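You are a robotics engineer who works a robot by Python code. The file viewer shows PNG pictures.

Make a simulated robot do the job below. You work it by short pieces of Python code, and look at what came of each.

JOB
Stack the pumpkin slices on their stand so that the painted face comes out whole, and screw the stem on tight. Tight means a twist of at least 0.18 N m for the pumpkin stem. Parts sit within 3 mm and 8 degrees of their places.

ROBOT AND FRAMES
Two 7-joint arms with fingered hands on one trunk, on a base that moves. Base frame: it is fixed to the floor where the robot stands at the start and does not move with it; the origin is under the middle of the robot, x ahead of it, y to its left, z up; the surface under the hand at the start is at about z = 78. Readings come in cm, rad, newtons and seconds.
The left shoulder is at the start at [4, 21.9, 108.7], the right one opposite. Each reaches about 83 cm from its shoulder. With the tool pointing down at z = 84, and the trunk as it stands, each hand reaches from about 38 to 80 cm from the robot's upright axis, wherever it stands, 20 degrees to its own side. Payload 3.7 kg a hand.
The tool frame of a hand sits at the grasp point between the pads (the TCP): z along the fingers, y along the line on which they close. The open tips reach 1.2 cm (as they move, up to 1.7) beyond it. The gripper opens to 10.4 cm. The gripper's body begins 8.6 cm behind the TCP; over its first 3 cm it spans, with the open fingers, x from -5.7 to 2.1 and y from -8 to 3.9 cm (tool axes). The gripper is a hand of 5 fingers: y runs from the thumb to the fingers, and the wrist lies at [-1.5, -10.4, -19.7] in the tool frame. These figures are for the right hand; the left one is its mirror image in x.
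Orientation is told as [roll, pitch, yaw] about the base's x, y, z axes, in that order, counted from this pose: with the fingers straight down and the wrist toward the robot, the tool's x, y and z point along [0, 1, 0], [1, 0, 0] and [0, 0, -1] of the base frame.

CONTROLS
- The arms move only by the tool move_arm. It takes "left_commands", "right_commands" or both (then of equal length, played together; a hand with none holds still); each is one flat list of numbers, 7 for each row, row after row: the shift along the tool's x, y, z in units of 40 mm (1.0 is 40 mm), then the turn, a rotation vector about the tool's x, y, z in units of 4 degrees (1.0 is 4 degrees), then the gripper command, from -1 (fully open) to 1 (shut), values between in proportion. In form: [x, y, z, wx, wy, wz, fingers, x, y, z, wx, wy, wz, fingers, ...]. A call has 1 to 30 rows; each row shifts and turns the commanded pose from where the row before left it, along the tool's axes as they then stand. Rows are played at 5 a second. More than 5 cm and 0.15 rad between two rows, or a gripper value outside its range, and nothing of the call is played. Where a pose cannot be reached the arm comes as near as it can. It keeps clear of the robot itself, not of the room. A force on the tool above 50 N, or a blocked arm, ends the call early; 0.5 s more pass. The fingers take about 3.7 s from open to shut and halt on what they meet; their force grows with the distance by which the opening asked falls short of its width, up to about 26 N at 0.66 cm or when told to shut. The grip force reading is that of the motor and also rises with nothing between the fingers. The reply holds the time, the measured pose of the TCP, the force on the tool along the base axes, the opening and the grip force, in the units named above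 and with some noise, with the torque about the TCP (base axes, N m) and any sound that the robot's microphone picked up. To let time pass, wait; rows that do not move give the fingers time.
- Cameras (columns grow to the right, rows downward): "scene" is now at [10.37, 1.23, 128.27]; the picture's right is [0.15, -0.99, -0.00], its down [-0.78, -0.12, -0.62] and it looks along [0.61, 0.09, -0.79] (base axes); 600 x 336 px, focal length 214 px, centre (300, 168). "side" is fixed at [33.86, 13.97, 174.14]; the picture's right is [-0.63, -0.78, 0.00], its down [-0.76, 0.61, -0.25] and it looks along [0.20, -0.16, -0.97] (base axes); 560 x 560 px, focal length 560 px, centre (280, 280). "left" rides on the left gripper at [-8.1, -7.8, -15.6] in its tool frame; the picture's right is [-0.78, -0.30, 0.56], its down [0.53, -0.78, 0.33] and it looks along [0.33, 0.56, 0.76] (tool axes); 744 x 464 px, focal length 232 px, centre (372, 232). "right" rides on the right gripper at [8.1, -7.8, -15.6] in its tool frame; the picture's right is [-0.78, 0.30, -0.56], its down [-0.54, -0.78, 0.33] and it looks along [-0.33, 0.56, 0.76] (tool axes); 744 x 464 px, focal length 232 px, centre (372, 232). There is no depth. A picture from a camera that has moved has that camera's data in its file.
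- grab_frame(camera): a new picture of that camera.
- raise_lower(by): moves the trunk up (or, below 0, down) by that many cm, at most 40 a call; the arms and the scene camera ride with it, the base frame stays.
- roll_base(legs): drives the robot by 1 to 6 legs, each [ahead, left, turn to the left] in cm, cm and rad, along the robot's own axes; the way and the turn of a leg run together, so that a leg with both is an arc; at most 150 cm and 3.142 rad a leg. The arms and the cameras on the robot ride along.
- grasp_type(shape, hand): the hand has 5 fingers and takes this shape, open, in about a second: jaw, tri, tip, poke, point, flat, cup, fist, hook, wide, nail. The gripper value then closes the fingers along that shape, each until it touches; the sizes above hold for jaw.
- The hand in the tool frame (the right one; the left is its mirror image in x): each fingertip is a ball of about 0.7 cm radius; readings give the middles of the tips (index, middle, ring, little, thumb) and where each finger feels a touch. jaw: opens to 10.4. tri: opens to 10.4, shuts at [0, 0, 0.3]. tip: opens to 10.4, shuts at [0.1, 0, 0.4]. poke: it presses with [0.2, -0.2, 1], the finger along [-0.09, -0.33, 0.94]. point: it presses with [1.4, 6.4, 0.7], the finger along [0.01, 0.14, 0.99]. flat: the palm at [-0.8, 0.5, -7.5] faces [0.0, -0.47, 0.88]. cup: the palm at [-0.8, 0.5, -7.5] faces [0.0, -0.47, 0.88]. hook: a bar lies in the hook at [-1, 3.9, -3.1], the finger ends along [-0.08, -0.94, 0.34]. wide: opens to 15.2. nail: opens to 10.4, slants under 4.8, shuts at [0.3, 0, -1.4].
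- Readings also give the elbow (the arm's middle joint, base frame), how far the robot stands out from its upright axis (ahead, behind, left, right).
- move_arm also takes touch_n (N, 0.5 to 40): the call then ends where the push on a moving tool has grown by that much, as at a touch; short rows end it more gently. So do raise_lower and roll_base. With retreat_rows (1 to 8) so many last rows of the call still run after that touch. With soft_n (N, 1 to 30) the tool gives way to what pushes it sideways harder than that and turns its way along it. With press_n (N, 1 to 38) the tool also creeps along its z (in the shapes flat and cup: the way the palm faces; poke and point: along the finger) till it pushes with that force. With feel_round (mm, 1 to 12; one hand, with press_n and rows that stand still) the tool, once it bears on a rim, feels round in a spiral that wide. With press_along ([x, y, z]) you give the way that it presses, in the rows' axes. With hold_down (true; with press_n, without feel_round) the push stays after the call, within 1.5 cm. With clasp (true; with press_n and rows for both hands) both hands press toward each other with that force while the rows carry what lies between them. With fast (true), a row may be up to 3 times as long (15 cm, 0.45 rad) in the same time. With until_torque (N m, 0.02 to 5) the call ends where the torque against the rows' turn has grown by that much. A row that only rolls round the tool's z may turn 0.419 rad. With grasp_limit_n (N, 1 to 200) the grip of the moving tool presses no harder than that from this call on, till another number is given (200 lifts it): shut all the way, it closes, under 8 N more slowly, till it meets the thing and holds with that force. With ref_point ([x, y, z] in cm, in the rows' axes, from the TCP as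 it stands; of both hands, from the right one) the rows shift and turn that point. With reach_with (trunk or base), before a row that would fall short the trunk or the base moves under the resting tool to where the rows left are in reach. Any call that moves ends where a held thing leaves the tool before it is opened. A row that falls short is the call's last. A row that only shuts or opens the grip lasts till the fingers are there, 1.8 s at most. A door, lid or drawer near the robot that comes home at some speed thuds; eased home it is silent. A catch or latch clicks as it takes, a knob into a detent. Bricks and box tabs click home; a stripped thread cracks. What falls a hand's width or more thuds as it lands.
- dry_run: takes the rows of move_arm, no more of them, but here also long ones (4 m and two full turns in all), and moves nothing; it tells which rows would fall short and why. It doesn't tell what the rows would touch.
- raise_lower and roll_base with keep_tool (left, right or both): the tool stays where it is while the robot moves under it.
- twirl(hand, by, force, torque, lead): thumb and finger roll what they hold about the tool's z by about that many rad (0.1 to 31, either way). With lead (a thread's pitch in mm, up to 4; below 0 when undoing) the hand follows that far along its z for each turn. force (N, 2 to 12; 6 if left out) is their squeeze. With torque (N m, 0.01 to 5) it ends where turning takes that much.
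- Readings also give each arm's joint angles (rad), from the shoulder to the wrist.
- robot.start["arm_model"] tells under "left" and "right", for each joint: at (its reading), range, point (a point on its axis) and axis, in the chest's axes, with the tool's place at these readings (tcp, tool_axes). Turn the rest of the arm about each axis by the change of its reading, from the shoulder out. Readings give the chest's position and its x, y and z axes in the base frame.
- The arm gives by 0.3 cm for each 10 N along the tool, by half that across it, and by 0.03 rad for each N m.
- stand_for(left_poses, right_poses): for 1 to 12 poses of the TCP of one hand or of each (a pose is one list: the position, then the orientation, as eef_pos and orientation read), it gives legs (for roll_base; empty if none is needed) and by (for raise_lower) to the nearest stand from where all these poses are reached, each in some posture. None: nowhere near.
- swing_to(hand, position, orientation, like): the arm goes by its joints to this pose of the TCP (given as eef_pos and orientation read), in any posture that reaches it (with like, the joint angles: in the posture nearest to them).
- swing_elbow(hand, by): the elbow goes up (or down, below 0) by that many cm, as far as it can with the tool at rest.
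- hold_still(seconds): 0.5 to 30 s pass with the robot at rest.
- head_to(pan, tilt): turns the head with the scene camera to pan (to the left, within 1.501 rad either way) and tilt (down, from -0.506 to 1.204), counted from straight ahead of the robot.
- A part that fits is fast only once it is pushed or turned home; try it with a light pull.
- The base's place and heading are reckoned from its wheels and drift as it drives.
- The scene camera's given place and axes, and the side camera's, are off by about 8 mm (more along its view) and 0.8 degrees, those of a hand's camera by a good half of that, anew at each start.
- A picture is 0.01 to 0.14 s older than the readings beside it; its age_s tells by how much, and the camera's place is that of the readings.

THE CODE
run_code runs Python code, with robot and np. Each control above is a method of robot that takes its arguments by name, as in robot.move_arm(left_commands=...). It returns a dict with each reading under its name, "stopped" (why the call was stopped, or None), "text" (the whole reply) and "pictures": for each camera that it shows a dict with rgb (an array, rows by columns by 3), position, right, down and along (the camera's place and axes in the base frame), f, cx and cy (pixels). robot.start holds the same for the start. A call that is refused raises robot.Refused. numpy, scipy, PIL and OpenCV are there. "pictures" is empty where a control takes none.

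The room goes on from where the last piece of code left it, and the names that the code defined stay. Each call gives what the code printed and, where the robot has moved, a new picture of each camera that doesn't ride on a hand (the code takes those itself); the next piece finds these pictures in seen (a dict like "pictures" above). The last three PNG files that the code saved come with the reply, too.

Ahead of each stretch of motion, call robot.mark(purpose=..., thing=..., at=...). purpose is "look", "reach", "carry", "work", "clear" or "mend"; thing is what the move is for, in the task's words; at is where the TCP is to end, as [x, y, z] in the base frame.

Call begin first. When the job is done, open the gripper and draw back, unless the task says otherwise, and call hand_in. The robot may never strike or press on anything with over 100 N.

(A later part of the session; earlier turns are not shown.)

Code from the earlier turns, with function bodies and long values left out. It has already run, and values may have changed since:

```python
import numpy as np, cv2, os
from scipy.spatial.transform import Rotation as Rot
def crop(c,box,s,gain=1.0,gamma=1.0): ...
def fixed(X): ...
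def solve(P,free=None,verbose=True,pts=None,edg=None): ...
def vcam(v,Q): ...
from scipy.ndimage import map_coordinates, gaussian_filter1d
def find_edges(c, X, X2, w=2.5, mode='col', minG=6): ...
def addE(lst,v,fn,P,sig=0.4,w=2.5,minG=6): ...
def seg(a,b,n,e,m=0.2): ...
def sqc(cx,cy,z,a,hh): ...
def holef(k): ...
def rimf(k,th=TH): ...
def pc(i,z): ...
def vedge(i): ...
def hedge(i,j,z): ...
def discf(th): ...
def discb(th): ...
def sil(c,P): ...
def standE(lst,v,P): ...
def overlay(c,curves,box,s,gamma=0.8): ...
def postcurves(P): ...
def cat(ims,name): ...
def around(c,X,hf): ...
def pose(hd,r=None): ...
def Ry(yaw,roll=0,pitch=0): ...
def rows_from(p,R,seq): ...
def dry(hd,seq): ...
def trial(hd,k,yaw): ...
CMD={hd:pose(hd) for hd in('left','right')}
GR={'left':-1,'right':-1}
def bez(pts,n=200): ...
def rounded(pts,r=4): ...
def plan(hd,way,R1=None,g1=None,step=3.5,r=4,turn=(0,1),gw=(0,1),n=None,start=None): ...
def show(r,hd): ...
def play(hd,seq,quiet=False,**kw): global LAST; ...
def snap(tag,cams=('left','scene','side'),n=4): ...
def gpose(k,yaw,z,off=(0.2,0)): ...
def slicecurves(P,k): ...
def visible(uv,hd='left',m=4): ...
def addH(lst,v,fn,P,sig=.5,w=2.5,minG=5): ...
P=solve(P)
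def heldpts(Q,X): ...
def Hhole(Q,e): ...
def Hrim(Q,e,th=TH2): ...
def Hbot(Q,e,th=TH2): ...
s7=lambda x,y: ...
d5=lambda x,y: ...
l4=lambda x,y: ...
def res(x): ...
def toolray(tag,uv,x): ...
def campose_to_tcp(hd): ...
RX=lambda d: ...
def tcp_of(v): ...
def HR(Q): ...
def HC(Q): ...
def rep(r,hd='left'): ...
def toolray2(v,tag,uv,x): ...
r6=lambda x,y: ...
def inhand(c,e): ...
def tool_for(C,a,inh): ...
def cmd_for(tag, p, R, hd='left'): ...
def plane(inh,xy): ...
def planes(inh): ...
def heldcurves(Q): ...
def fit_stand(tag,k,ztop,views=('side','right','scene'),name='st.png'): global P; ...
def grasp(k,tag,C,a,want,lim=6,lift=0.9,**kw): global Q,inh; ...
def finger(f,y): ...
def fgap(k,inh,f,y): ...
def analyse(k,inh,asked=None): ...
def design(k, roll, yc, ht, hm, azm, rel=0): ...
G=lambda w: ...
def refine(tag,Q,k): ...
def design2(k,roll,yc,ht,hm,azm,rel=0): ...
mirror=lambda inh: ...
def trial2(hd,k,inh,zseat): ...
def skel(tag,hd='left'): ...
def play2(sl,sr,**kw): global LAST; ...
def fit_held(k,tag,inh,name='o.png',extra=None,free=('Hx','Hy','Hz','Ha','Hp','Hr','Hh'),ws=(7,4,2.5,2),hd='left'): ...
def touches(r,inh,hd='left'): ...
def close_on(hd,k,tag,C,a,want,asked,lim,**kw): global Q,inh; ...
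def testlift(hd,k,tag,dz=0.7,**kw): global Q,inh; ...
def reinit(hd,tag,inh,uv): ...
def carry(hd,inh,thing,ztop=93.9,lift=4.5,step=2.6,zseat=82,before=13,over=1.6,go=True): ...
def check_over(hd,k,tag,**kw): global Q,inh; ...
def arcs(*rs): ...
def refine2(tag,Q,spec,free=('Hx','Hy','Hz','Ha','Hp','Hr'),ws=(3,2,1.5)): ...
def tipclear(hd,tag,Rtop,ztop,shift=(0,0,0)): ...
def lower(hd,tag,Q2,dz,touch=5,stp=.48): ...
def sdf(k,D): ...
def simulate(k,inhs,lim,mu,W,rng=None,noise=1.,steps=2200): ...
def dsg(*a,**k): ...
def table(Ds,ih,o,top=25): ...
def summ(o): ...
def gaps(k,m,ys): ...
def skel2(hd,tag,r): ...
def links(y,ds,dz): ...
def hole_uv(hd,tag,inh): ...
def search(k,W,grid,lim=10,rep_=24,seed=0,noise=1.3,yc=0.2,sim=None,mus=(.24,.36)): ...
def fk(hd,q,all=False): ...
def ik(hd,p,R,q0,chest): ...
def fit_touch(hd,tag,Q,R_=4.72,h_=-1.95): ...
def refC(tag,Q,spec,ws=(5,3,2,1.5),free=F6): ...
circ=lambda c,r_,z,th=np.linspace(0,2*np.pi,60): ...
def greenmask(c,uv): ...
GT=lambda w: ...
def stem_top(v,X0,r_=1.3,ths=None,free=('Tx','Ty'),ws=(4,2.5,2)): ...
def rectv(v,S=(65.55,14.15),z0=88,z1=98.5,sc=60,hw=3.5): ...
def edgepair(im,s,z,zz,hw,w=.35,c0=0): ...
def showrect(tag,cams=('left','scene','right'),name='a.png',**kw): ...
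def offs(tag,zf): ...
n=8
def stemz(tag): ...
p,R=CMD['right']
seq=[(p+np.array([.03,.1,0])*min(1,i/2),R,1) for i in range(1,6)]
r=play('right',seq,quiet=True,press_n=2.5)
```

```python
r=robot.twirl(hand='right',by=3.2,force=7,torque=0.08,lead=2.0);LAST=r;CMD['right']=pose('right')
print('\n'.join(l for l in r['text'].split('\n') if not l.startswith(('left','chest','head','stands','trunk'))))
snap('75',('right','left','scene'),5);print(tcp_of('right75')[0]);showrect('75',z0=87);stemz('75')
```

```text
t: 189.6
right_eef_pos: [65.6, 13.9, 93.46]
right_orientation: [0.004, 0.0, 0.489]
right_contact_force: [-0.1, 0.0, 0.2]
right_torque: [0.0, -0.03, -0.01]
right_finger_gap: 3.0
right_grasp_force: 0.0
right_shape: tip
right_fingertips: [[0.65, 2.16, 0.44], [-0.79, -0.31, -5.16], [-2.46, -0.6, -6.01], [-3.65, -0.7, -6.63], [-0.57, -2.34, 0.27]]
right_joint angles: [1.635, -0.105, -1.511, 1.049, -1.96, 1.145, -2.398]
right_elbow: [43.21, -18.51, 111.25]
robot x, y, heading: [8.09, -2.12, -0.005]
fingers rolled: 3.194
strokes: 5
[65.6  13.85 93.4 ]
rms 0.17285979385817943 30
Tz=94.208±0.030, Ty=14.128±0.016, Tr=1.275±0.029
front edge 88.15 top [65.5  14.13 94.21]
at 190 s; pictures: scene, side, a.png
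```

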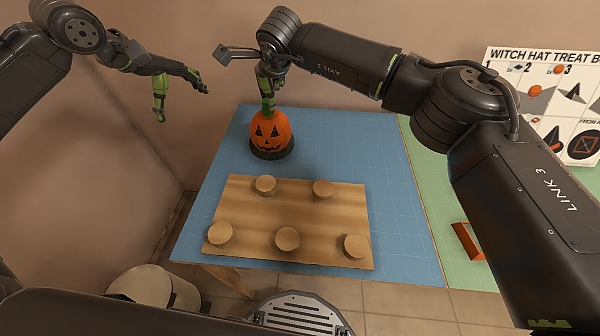

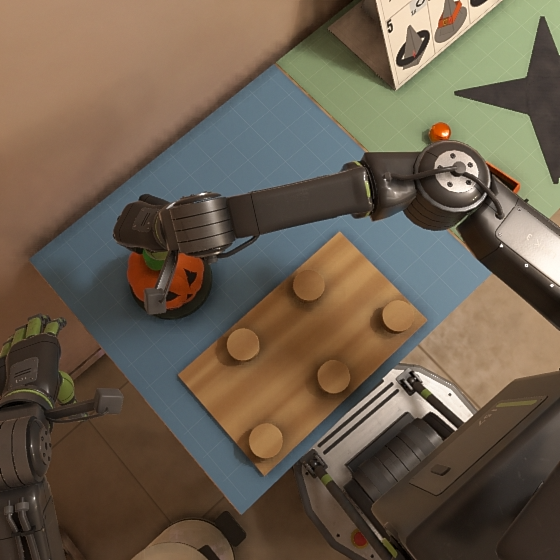

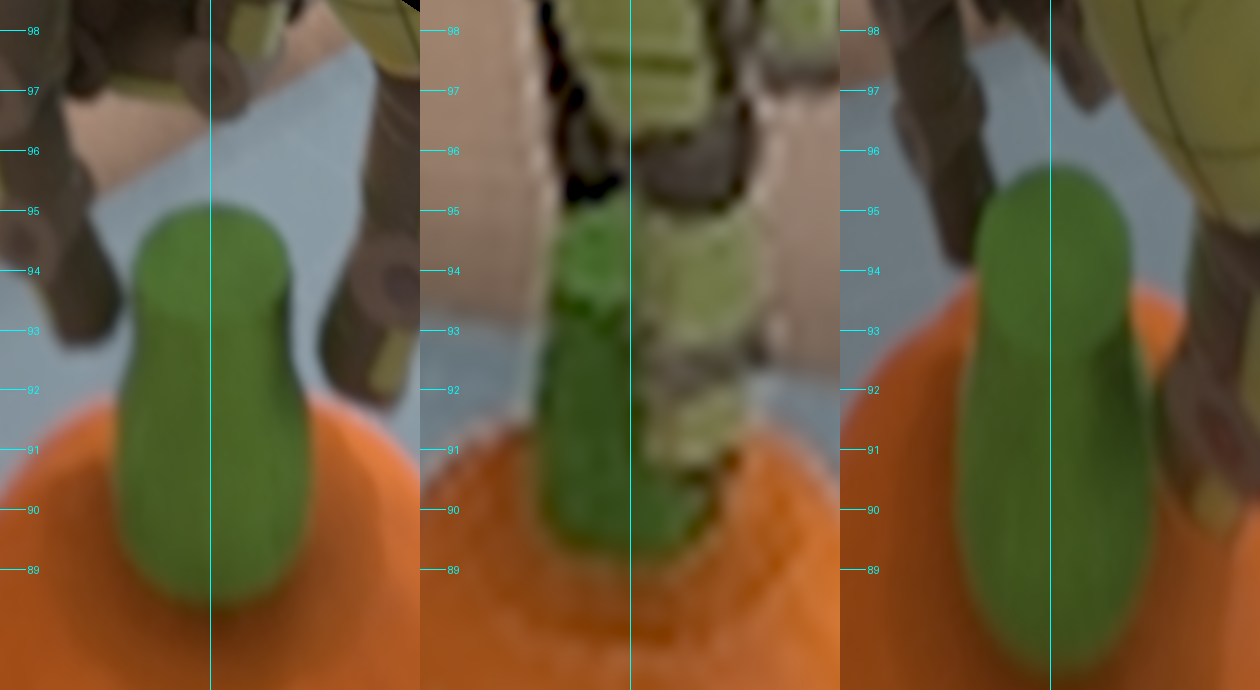

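```python
r=robot.twirl(hand='right',by=18,force=9,torque=0.08,lead=1.5);LAST=r;CMD['right']=pose('right')
brief=lambda r:print('\n'.join(l for l in r['text'].split('\n') if not l.startswith(('left','chest','head','stands','trunk'))))
brief(r)
snap('76',('right','left','scene','side'),5);print(tcp_of('right76')[0]);showrect('76',z0=87);stemz('76')
cat([crop(vcam('left74',P),(380,0,620,230),3),crop(vcam('left76',P),(380,0,620,230),3)],'b.png')
```

```text
t: 235.7
right_eef_pos: [65.63, 13.89, 93.05]
right_orientation: [0.002, 0.004, 0.489]
right_contact_force: [-0.2, 0.5, -0.2]
right_mean force: [0.22, -0.22, -0.09]
right_torque: [0.02, 0.01, 0.0]
right_finger_gap: 3.44
right_grasp_force: 0.0
right_shape: tip
right_fingertips: [[0.13, 2.35, 0.39], [-0.82, -0.32, -5.1], [-2.44, -0.6, -5.83], [-3.68, -0.64, -6.55], [0.18, -2.58, 0.27]]
right_touch: [-, -, -, -, [0.02, -1.64, 0.38]]
right_joint angles: [1.632, -0.106, -1.517, 1.051, -1.963, 1.141, -2.393]
right_elbow: [43.27, -18.97, 110.84]
robot x, y, heading: [8.09, -2.11, -0.005]
fingers rolled: 16.685
strokes: 22
stopped: the twist at the wrist rose to the torque asked for
[65.59 13.78 93.17]
rms 0.2086827477945125 30
Tz=93.507±0.031, Ty=13.669±0.017, Tr=1.304±0.029
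front edge 88.12 top [65.5  13.67 93.51]
at 236 s; pictures: scene, side, a.png, b.png
```

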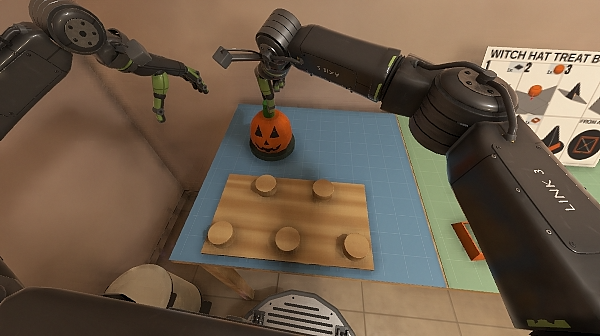

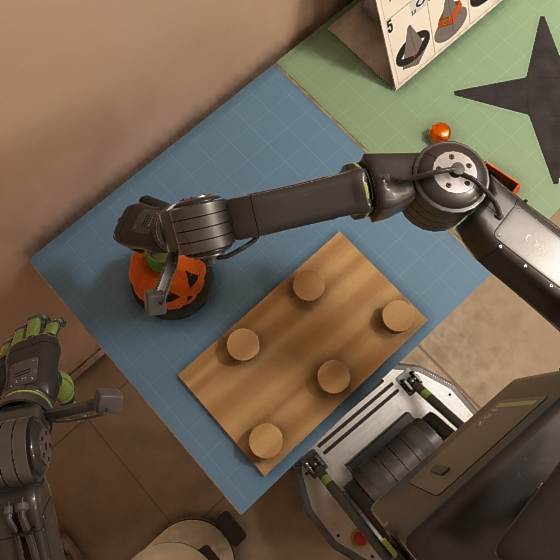

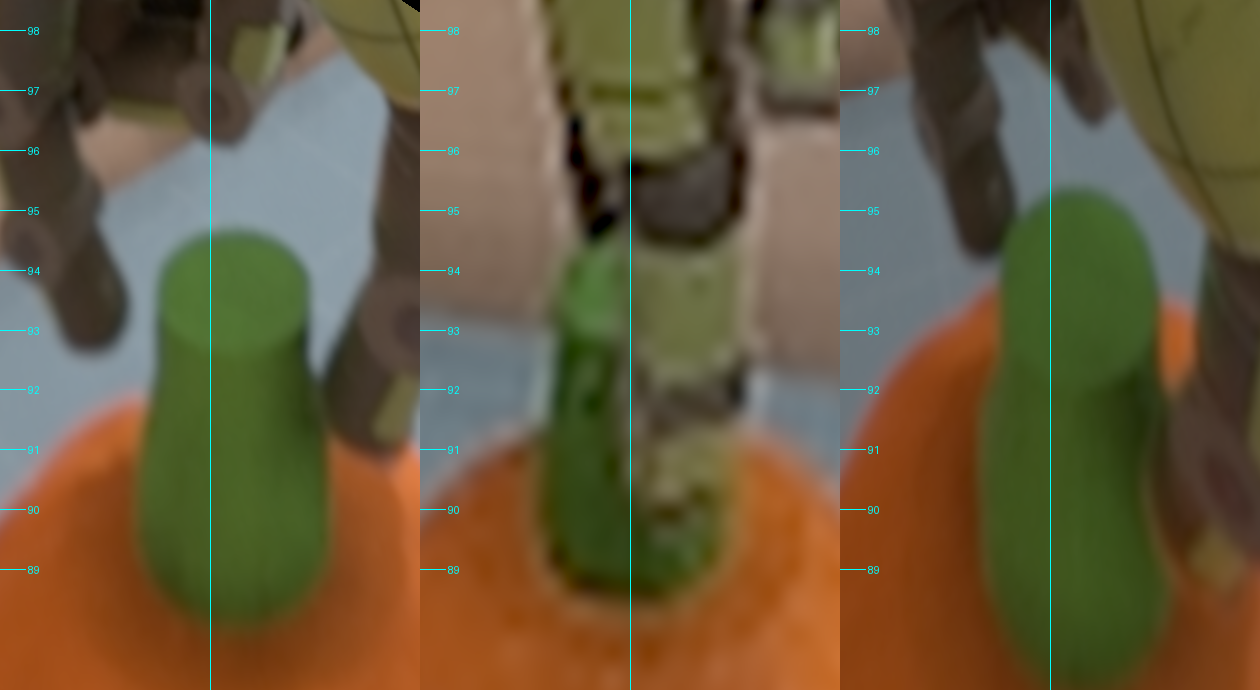

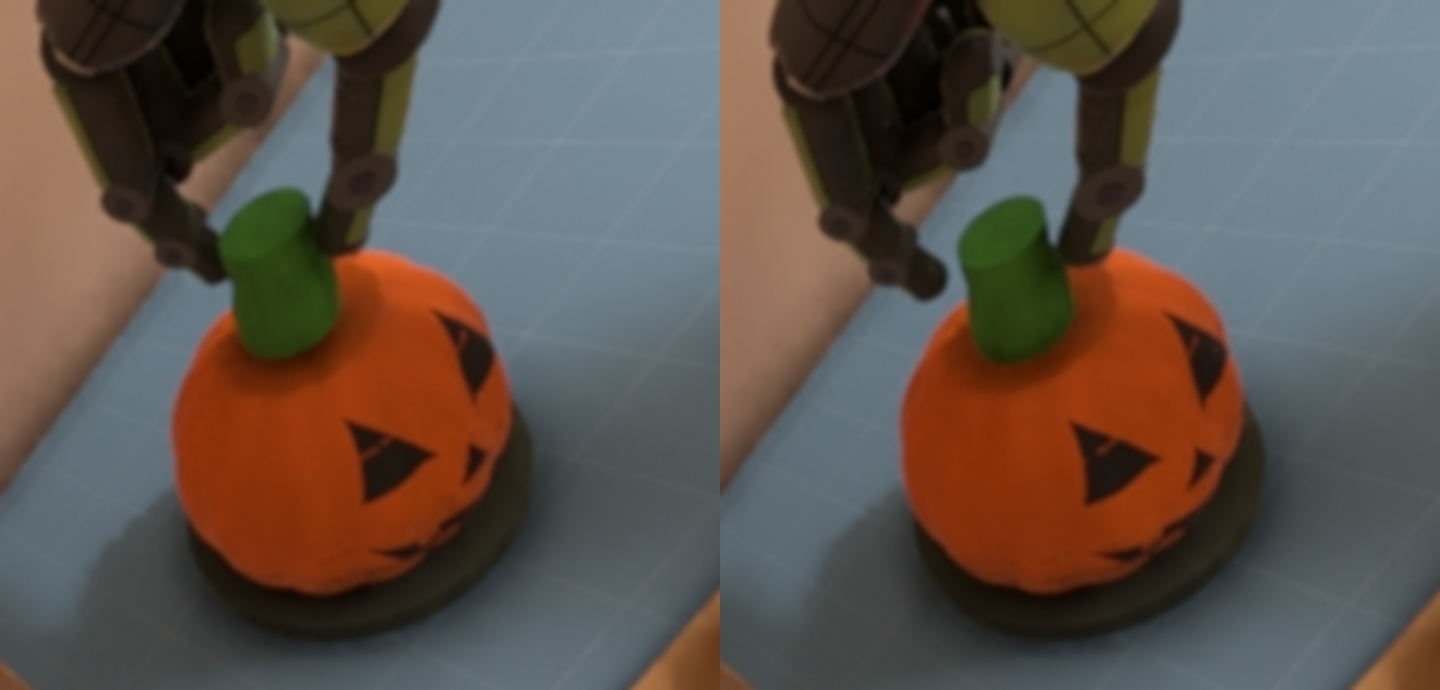

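```python
p,R=tcp_of('right76')
X=stem_top('right76',[65.3,13.8,93.85],ws=(7,4,2.5,2));print(p,X,R.T@(X-p))
Xz=stem_top('right76',X,free=('Tx','Ty'));
def standfit(tag):
    Q=dict(P);cam=vcam('side'+tag,Q)
    for w in(5,3,2):
        L=[];addE(L,'side'+tag,discb(np.pi+np.linspace(-1.0,1.3,30)),Q,.5,w,3);Q=solve(Q,['Sx','Sy'],False,[],L)
    return np.array([Q['Sx'],Q['Sy']])
print(standfit('64'),standfit('76'))
c=vcam('right76',P);cat([overlay(c,[circ(X,1.3,X[2])],(290,200,440,350),5),crop(vcam('side64',P),(120,225,220,325),5),crop(vcam('side76',P),(120,225,220,325),5)],'o.png')
```

```text
rms 1.2785690847424422 40
Tx=65.437±0.011, Ty=13.699±0.010, Tr=1.327±0.008
[65.59 13.78 93.17] [65.44 13.7  93.85] [ 0.   -0.18 -0.68]
rms 1.2945742301591707 40
Tx=65.438±0.011, Ty=13.698±0.011, Tr=1.328±0.008
[65.38 14.12] [65.14 13.99]
at 236 s; pictures: o.png
```

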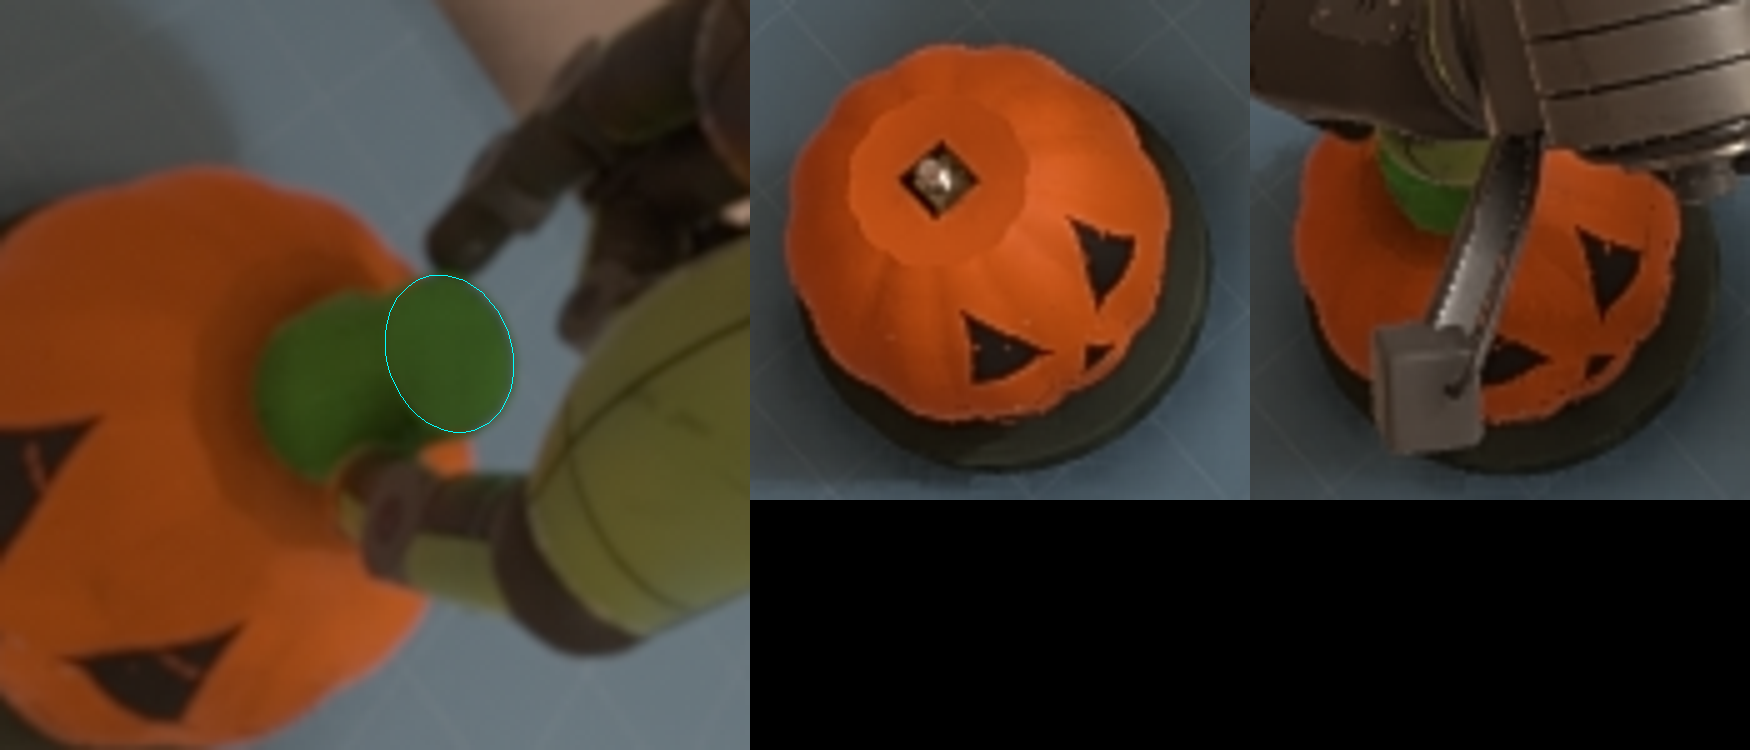

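```python
r=robot.twirl(hand='right',by=0.5,force=12,torque=0.25,lead=1.5);LAST=r;CMD['right']=pose('right');brief(r)
snap('77',('right','left','scene','side'),5);print(tcp_of('right77')[0],standfit('77'))
cat([crop(vcam('left76',P),(380,0,620,230),3,gamma=.7),crop(vcam('left77',P),(380,0,620,230),3,gamma=.7)],'b.png')
cat([crop(vcam('right76',P),(290,200,440,350),5,gamma=.7),crop(vcam('right77',P),(290,200,440,350),5,gamma=.7)],'a.png')
```

```text
t: 244.7
right_eef_pos: [65.67, 13.84, 93.02]
right_orientation: [0.0, 0.003, 0.486]
right_contact_force: [-0.1, 0.1, 0.2]
right_mean force: [-0.63, -0.22, 0.05]
right_torque: [0.04, 0.0, 0.0]
right_finger_gap: 3.29
right_grasp_force: 0.0
right_shape: tip
right_fingertips: [[0.47, 2.03, 0.35], [-0.85, -0.29, -4.97], [-2.54, -0.74, -5.78], [-3.58, -0.65, -6.38], [-0.49, -2.58, 0.27]]
right_joint angles: [1.63, -0.106, -1.517, 1.051, -1.965, 1.141, -2.393]
right_elbow: [43.27, -18.97, 110.84]
robot x, y, heading: [8.09, -2.12, -0.005]
fingers rolled: 0.454
strokes: 3
[65.63 13.72 93.15] [65.13 13.98]
at 245 s; pictures: scene, side, b.png, a.png
```

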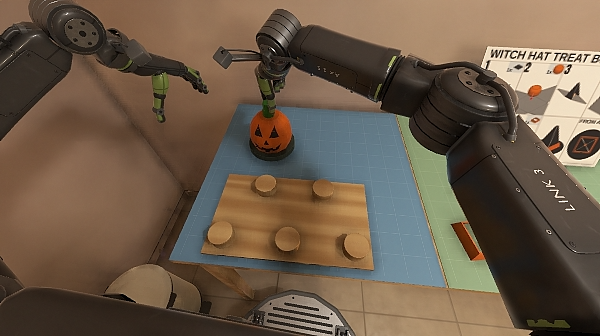

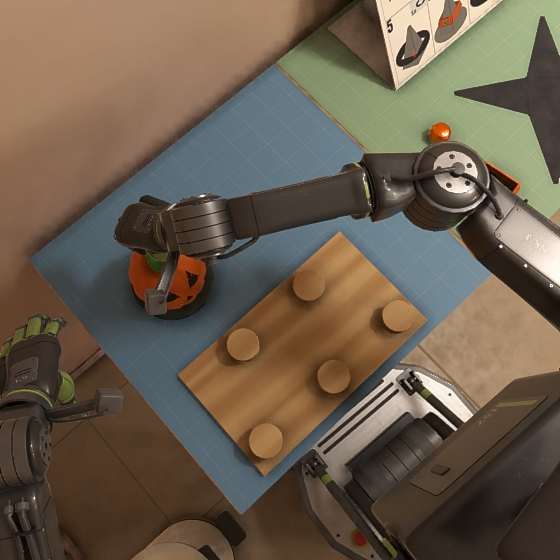

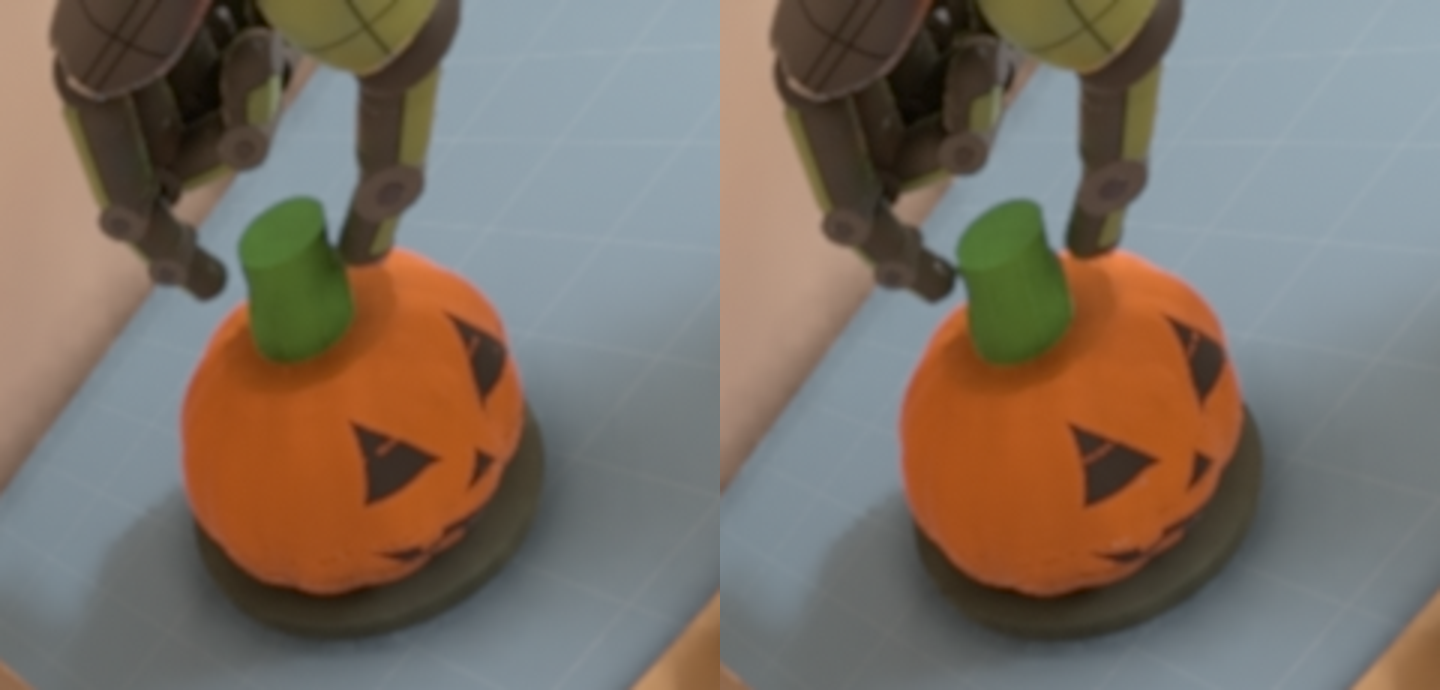

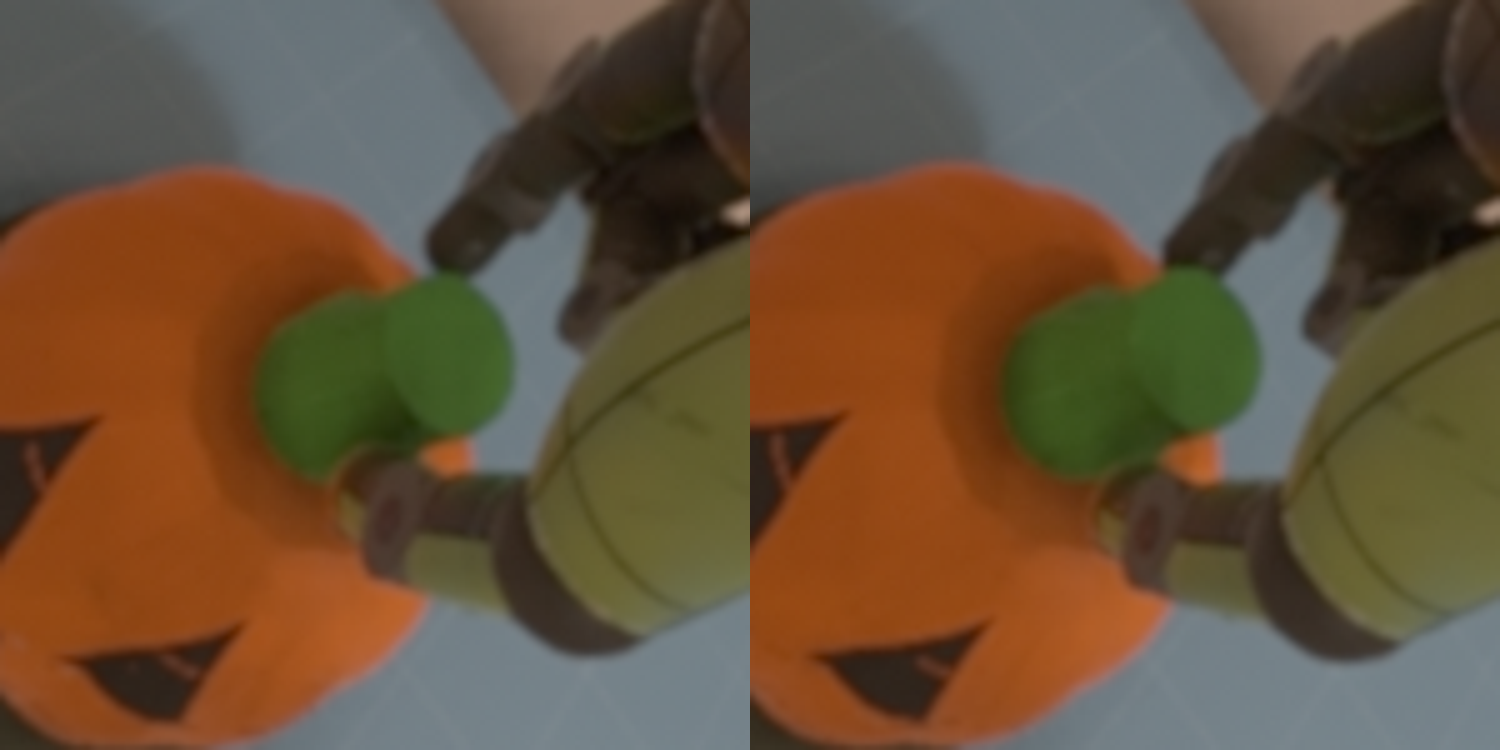

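```python
r=robot.twirl(hand='right',by=1.0,force=12,torque=0.25,lead=1.5);LAST=r;CMD['right']=pose('right');brief(r)
snap('78',('right','left','scene','side'),5);print(tcp_of('right78')[0],standfit('78'))
cat([crop(vcam('left77',P),(380,0,620,230),3,gamma=.7),crop(vcam('left78',P),(380,0,620,230),3,gamma=.7)],'b.png')
cat([crop(vcam('right77',P),(290,200,440,350),5,gamma=.7),crop(vcam('right78',P),(290,200,440,350),5,gamma=.7)],'a.png')
```

```text
t: 256.1
right_eef_pos: [65.63, 13.87, 93.08]
right_orientation: [0.0, 0.003, 0.486]
right_contact_force: [0.5, -0.4, 0.6]
right_mean force: [0.13, -0.88, 0.44]
right_torque: [0.0, 0.01, -0.02]
right_finger_gap: 2.89
right_grasp_force: 0.0
right_shape: tip
right_fingertips: [[0.81, 1.84, 0.41], [-0.75, -0.19, -5.15], [-2.54, -0.74, -5.78], [-3.63, -0.6, -6.45], [-0.88, -2.54, 0.25]]
right_touch: [-, -, -, -, [-0.65, -1.72, 0.42]]
right_joint angles: [1.632, -0.106, -1.517, 1.051, -1.963, 1.143, -2.393]
right_elbow: [43.4, -18.53, 110.81]
robot x, y, heading: [8.09, -2.11, -0.005]
fingers rolled: 0.96
strokes: 4
[65.6  13.75 93.2 ] [64.84 13.75]
at 256 s; pictures: scene, side, b.png, a.png
```

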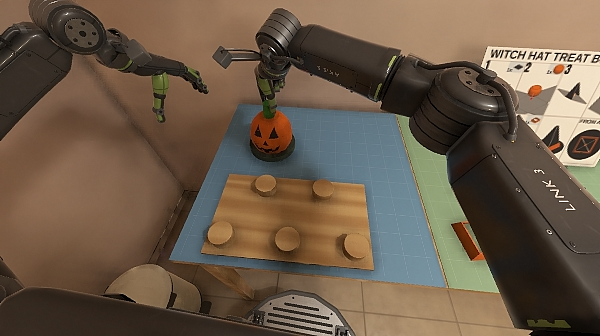

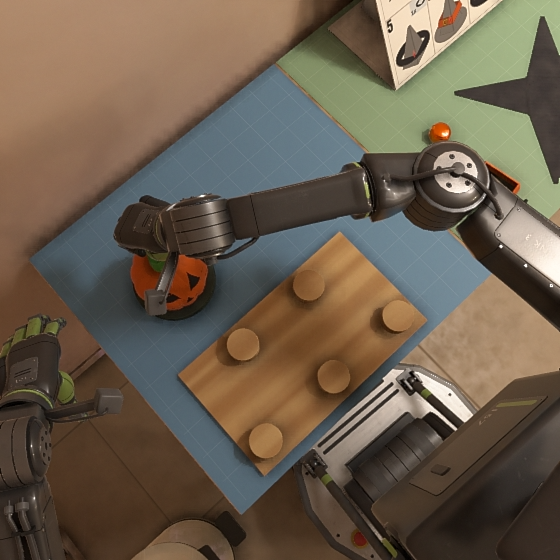

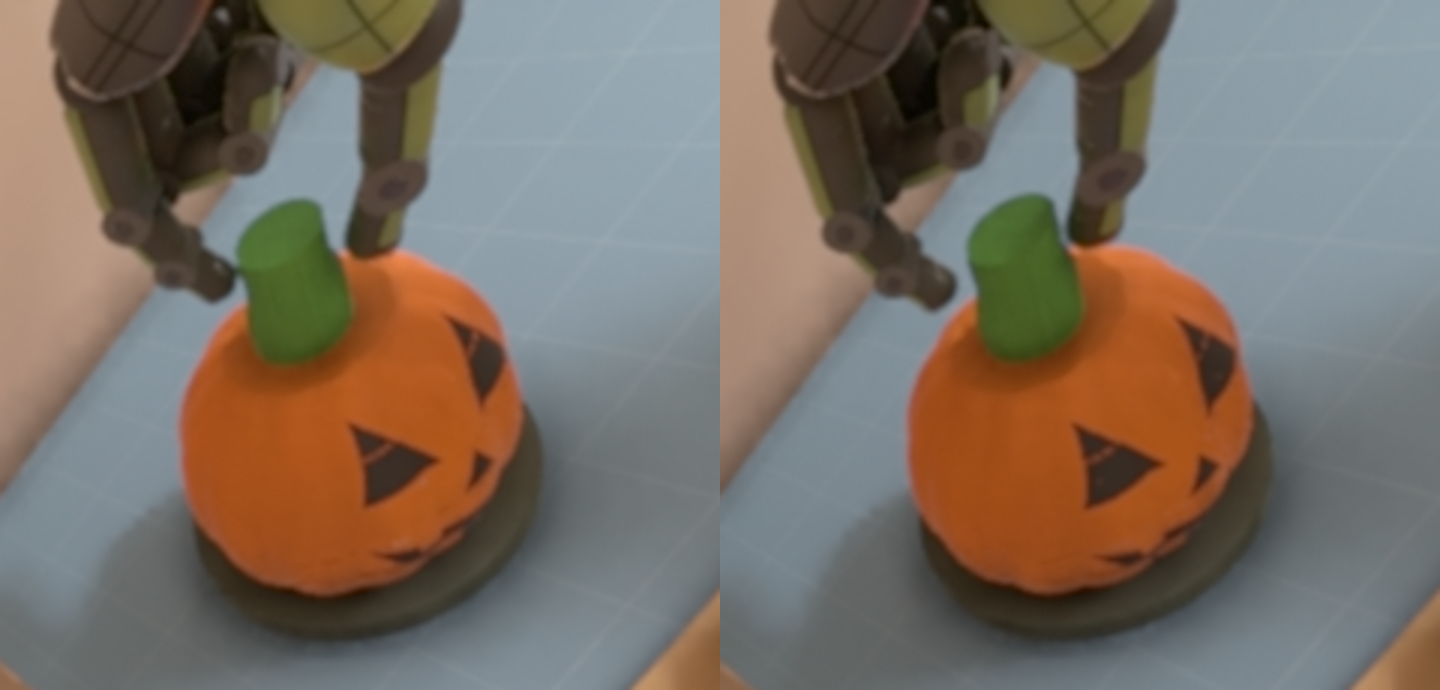

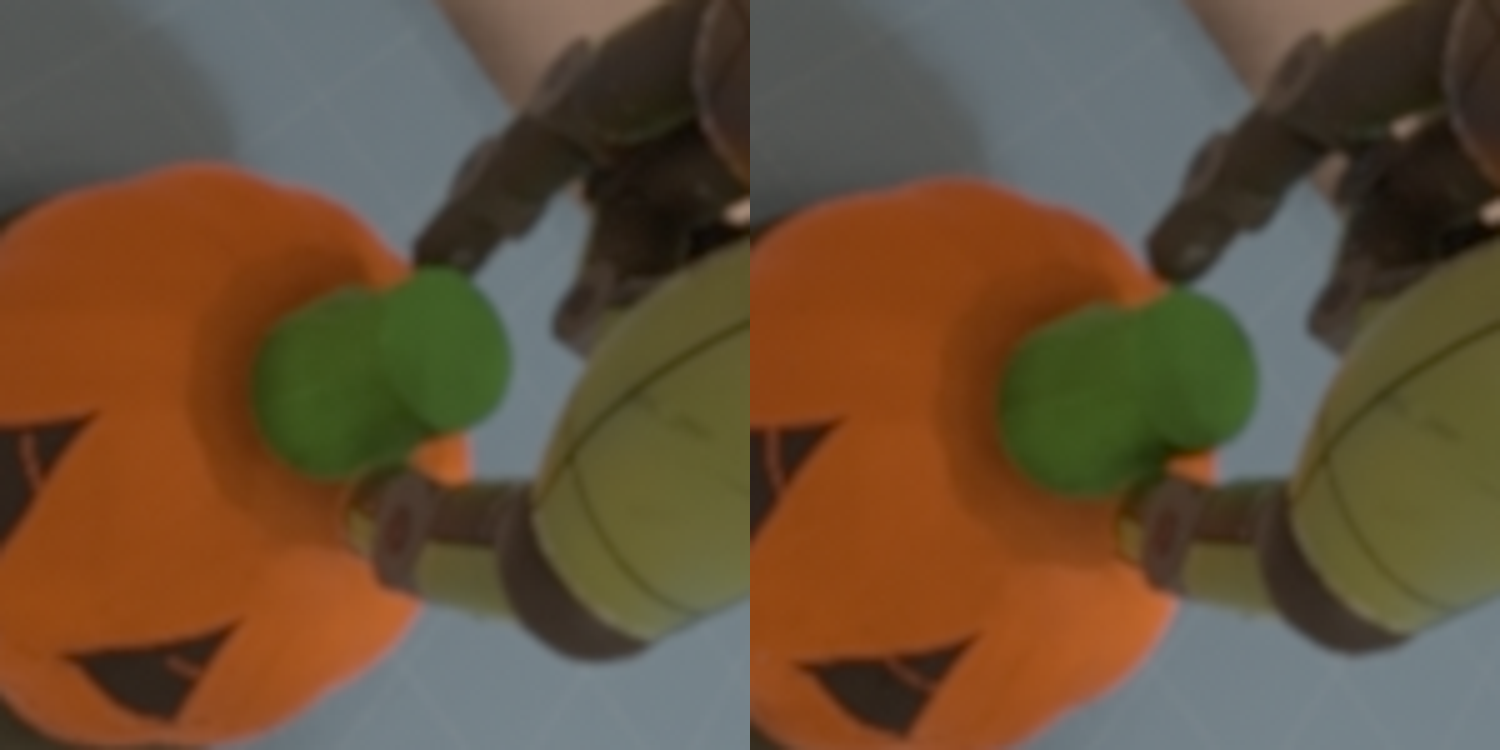

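```python
p,R=tcp_of('right78');X=stem_top('right78',[65.14,13.5,93.82],ws=(7,4,2.5,2));loc=R.T@(X-p);print(loc)
p,R=CMD['right'];p1=p+R@np.array([loc[0],loc[1]+0.12,-0.08]);GR['right']=GT(3.6)
r=play('right',[((p+p1)/2,R,GT(3.6)),(p1,R,GT(3.6))]+[(p1,R,1)]*3,quiet=True,grasp_limit_n=200);rep(r,'right')
snap('79',('right','left','side'),3);pm,Rm=tcp_of('right79');X=stem_top('right79',X,ws=(7,4,2.5,2));loc=Rm.T@(X-pm);print(loc,standfit('79'))
def wturn(deg,n,loc,tq):
    p,R=CMD['right'];l=np.array([loc[0],loc[1],0]);c=p+R@l;seq=[]
    for i in range(1,n+1):
        Ri=R@Rot.from_euler('z',deg*i/n,degrees=True).as_matrix();seq.append((c-Ri@l,Ri,1))
    r=play('right',seq,quiet=True,until_torque=tq);rep(r,'right');print(np.degrees(r['right_orientation']));return r
tc=r.get('right_touch')
if tc and tc[0] and tc[4] and not r['stopped']:
    r=wturn(24,10,loc,0.25)
    snap('80',('right','left','scene','side'),4);print(standfit('80'))
    cat([crop(vcam('left79',P),(380,0,620,230),3,gamma=.7),crop(vcam('left80',P),(380,0,620,230),3,gamma=.7)],'b.png')
    cat([crop(vcam('right79',P),(290,200,440,350),5,gamma=.7),crop(vcam('right80',P),(290,200,440,350),5,gamma=.7)],'a.png')
```

```text
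rms 1.318953836325412 36
Tx=65.171±0.013, Ty=13.546±0.012, Tr=1.338±0.009
[ 0.02 -0.48 -0.62]
t 258.7 None tcp [65.51, 13.39, 93.23] F [1.03, -1.85, 0.76] Ftool [-2.1  0.1 -0.8] Ttool [-0.04 -0.03  0.08] gap 1.93 grip 24.8
  tips [[0.83, 1.46, 0.4], [-0.82, -0.3, -5.71], [-2.48, -0.55, -6.34], [-3.63, -0.73, -6.89], [-0.22, -2.14, 0.27]]
  touch [[0.75, 1.13, 0.45], None, None, None, [0.15, -1.56, 0.37]]
rms 1.0676390120110266 40
Tx=65.086±0.011, Ty=13.766±0.010, Tr=1.323±0.008
[ 0.33 -0.2  -0.65] [64.85 13.75]
t 263.6 None tcp [65.13, 13.44, 93.28] F [-3.1, -5.3, 0.7] Ftool [-5.1 -3.5 -0.7] Ttool [ 0.04  0.   -0.05] gap 1.64 grip 26.3
  tips [[0.29, -0.15, -0.22], [-0.84, -0.29, -5.86], [-2.46, -0.47, -6.51], [-3.63, -0.55, -7.02], [0.87, -0.79, -0.04]]
  touch None
[-0.23  0.17  4.3 ]
[66.32 14.22]
at 264 s; pictures: scene, side, b.png, a.png
```

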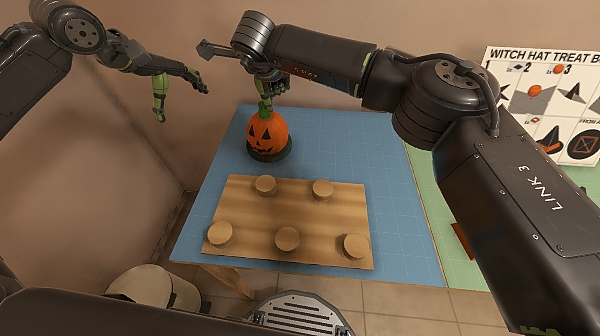

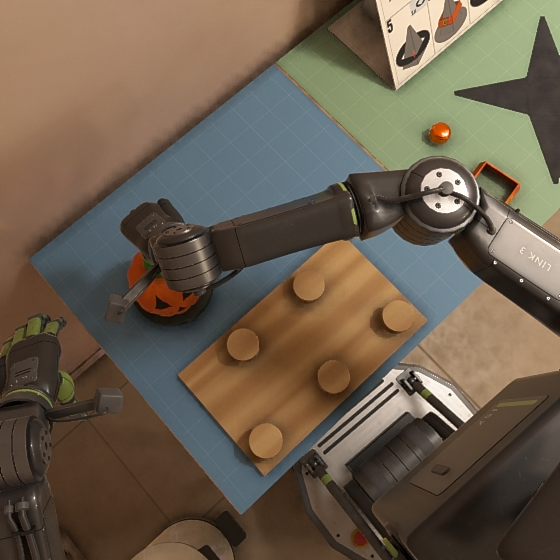

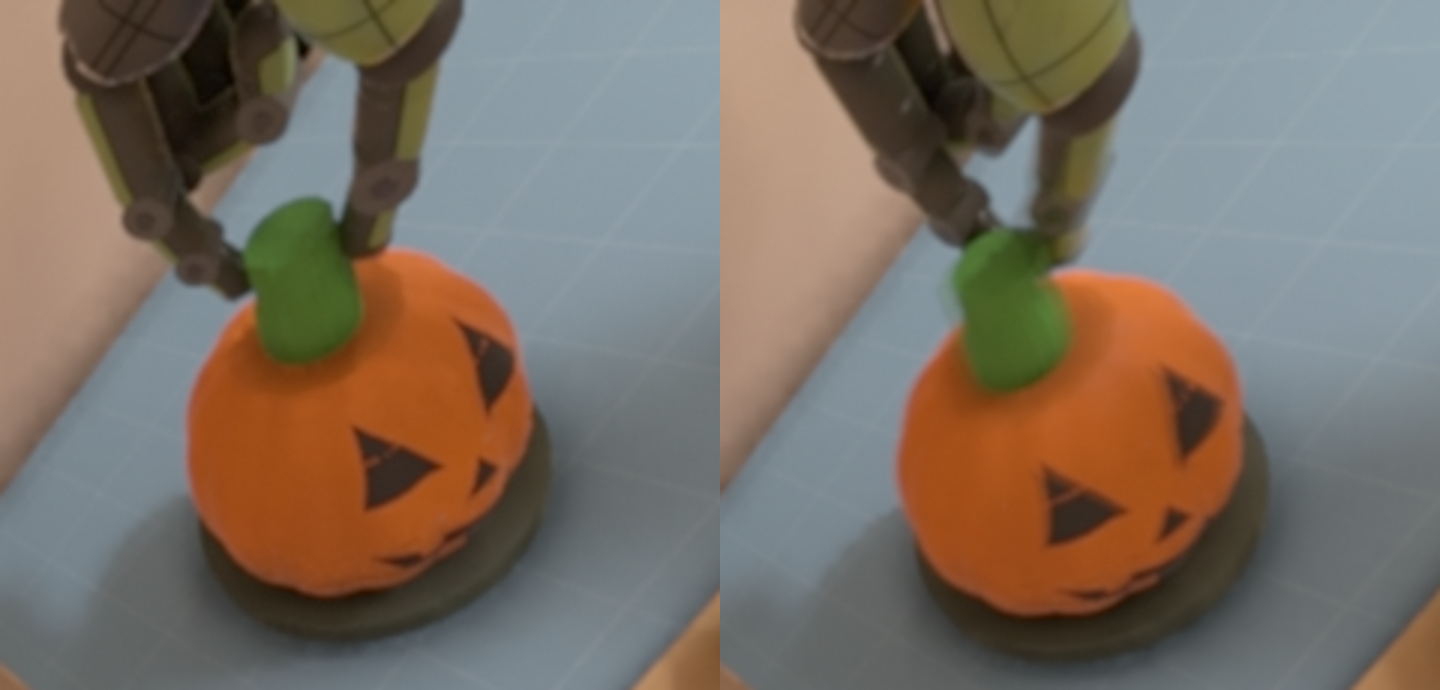

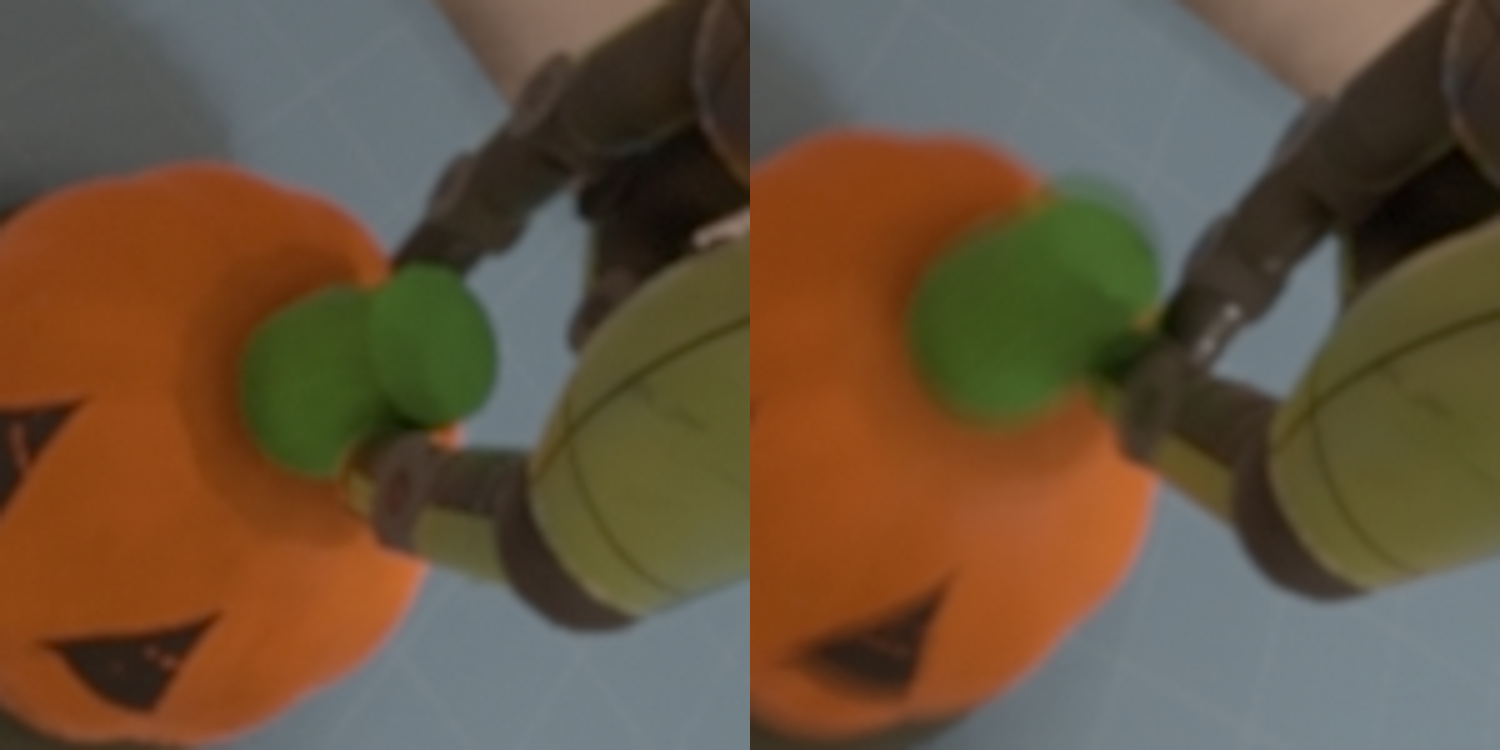

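```python
robot.mark(purpose='mend',thing='pumpkin stem',at=[65.1,13.4,93.3])
r=robot.hold_still(seconds=0.6);LAST=r;brief(r)
snap('81',('right','left','scene','side'),5);print(standfit('81'))
cat([crop(vcam('left79',P),(380,0,620,230),3,gamma=.7),crop(vcam('left81',P),(380,0,620,230),3,gamma=.7)],'b.png')
cat([crop(vcam('right81',P),(260,190,440,370),4,gamma=.7),crop(vcam('scene81',P),(230,80,310,170),8),crop(vcam('side81',P),(120,225,220,335),5)],'a.png')
```

```text
t: 264.7
right_eef_pos: [65.6, 13.29, 93.24]
right_orientation: [-0.007, -0.001, 0.066]
right_contact_force: [2.6, -4.0, 0.1]
right_mean force: [2.4, -4.62, -0.19]
right_torque: [0.01, -0.02, -0.01]
right_finger_gap: 0.26
right_grasp_force: 9.4
right_shape: tip
right_fingertips: [[0.2, 0.4, 0.2], [-0.94, -0.37, -5.07], [-2.46, -0.7, -5.91], [-3.61, -0.79, -6.45], [-0.47, -0.16, 0.04]]
right_joint angles: [1.679, -0.202, -1.583, 1.005, -2.063, 1.342, -1.943]
right_elbow: [42.81, -15.7, 112.13]
robot x, y, heading: [8.1, -2.11, -0.005]
[66.28 14.16]
at 265 s; pictures: scene, side, b.png, a.png
```

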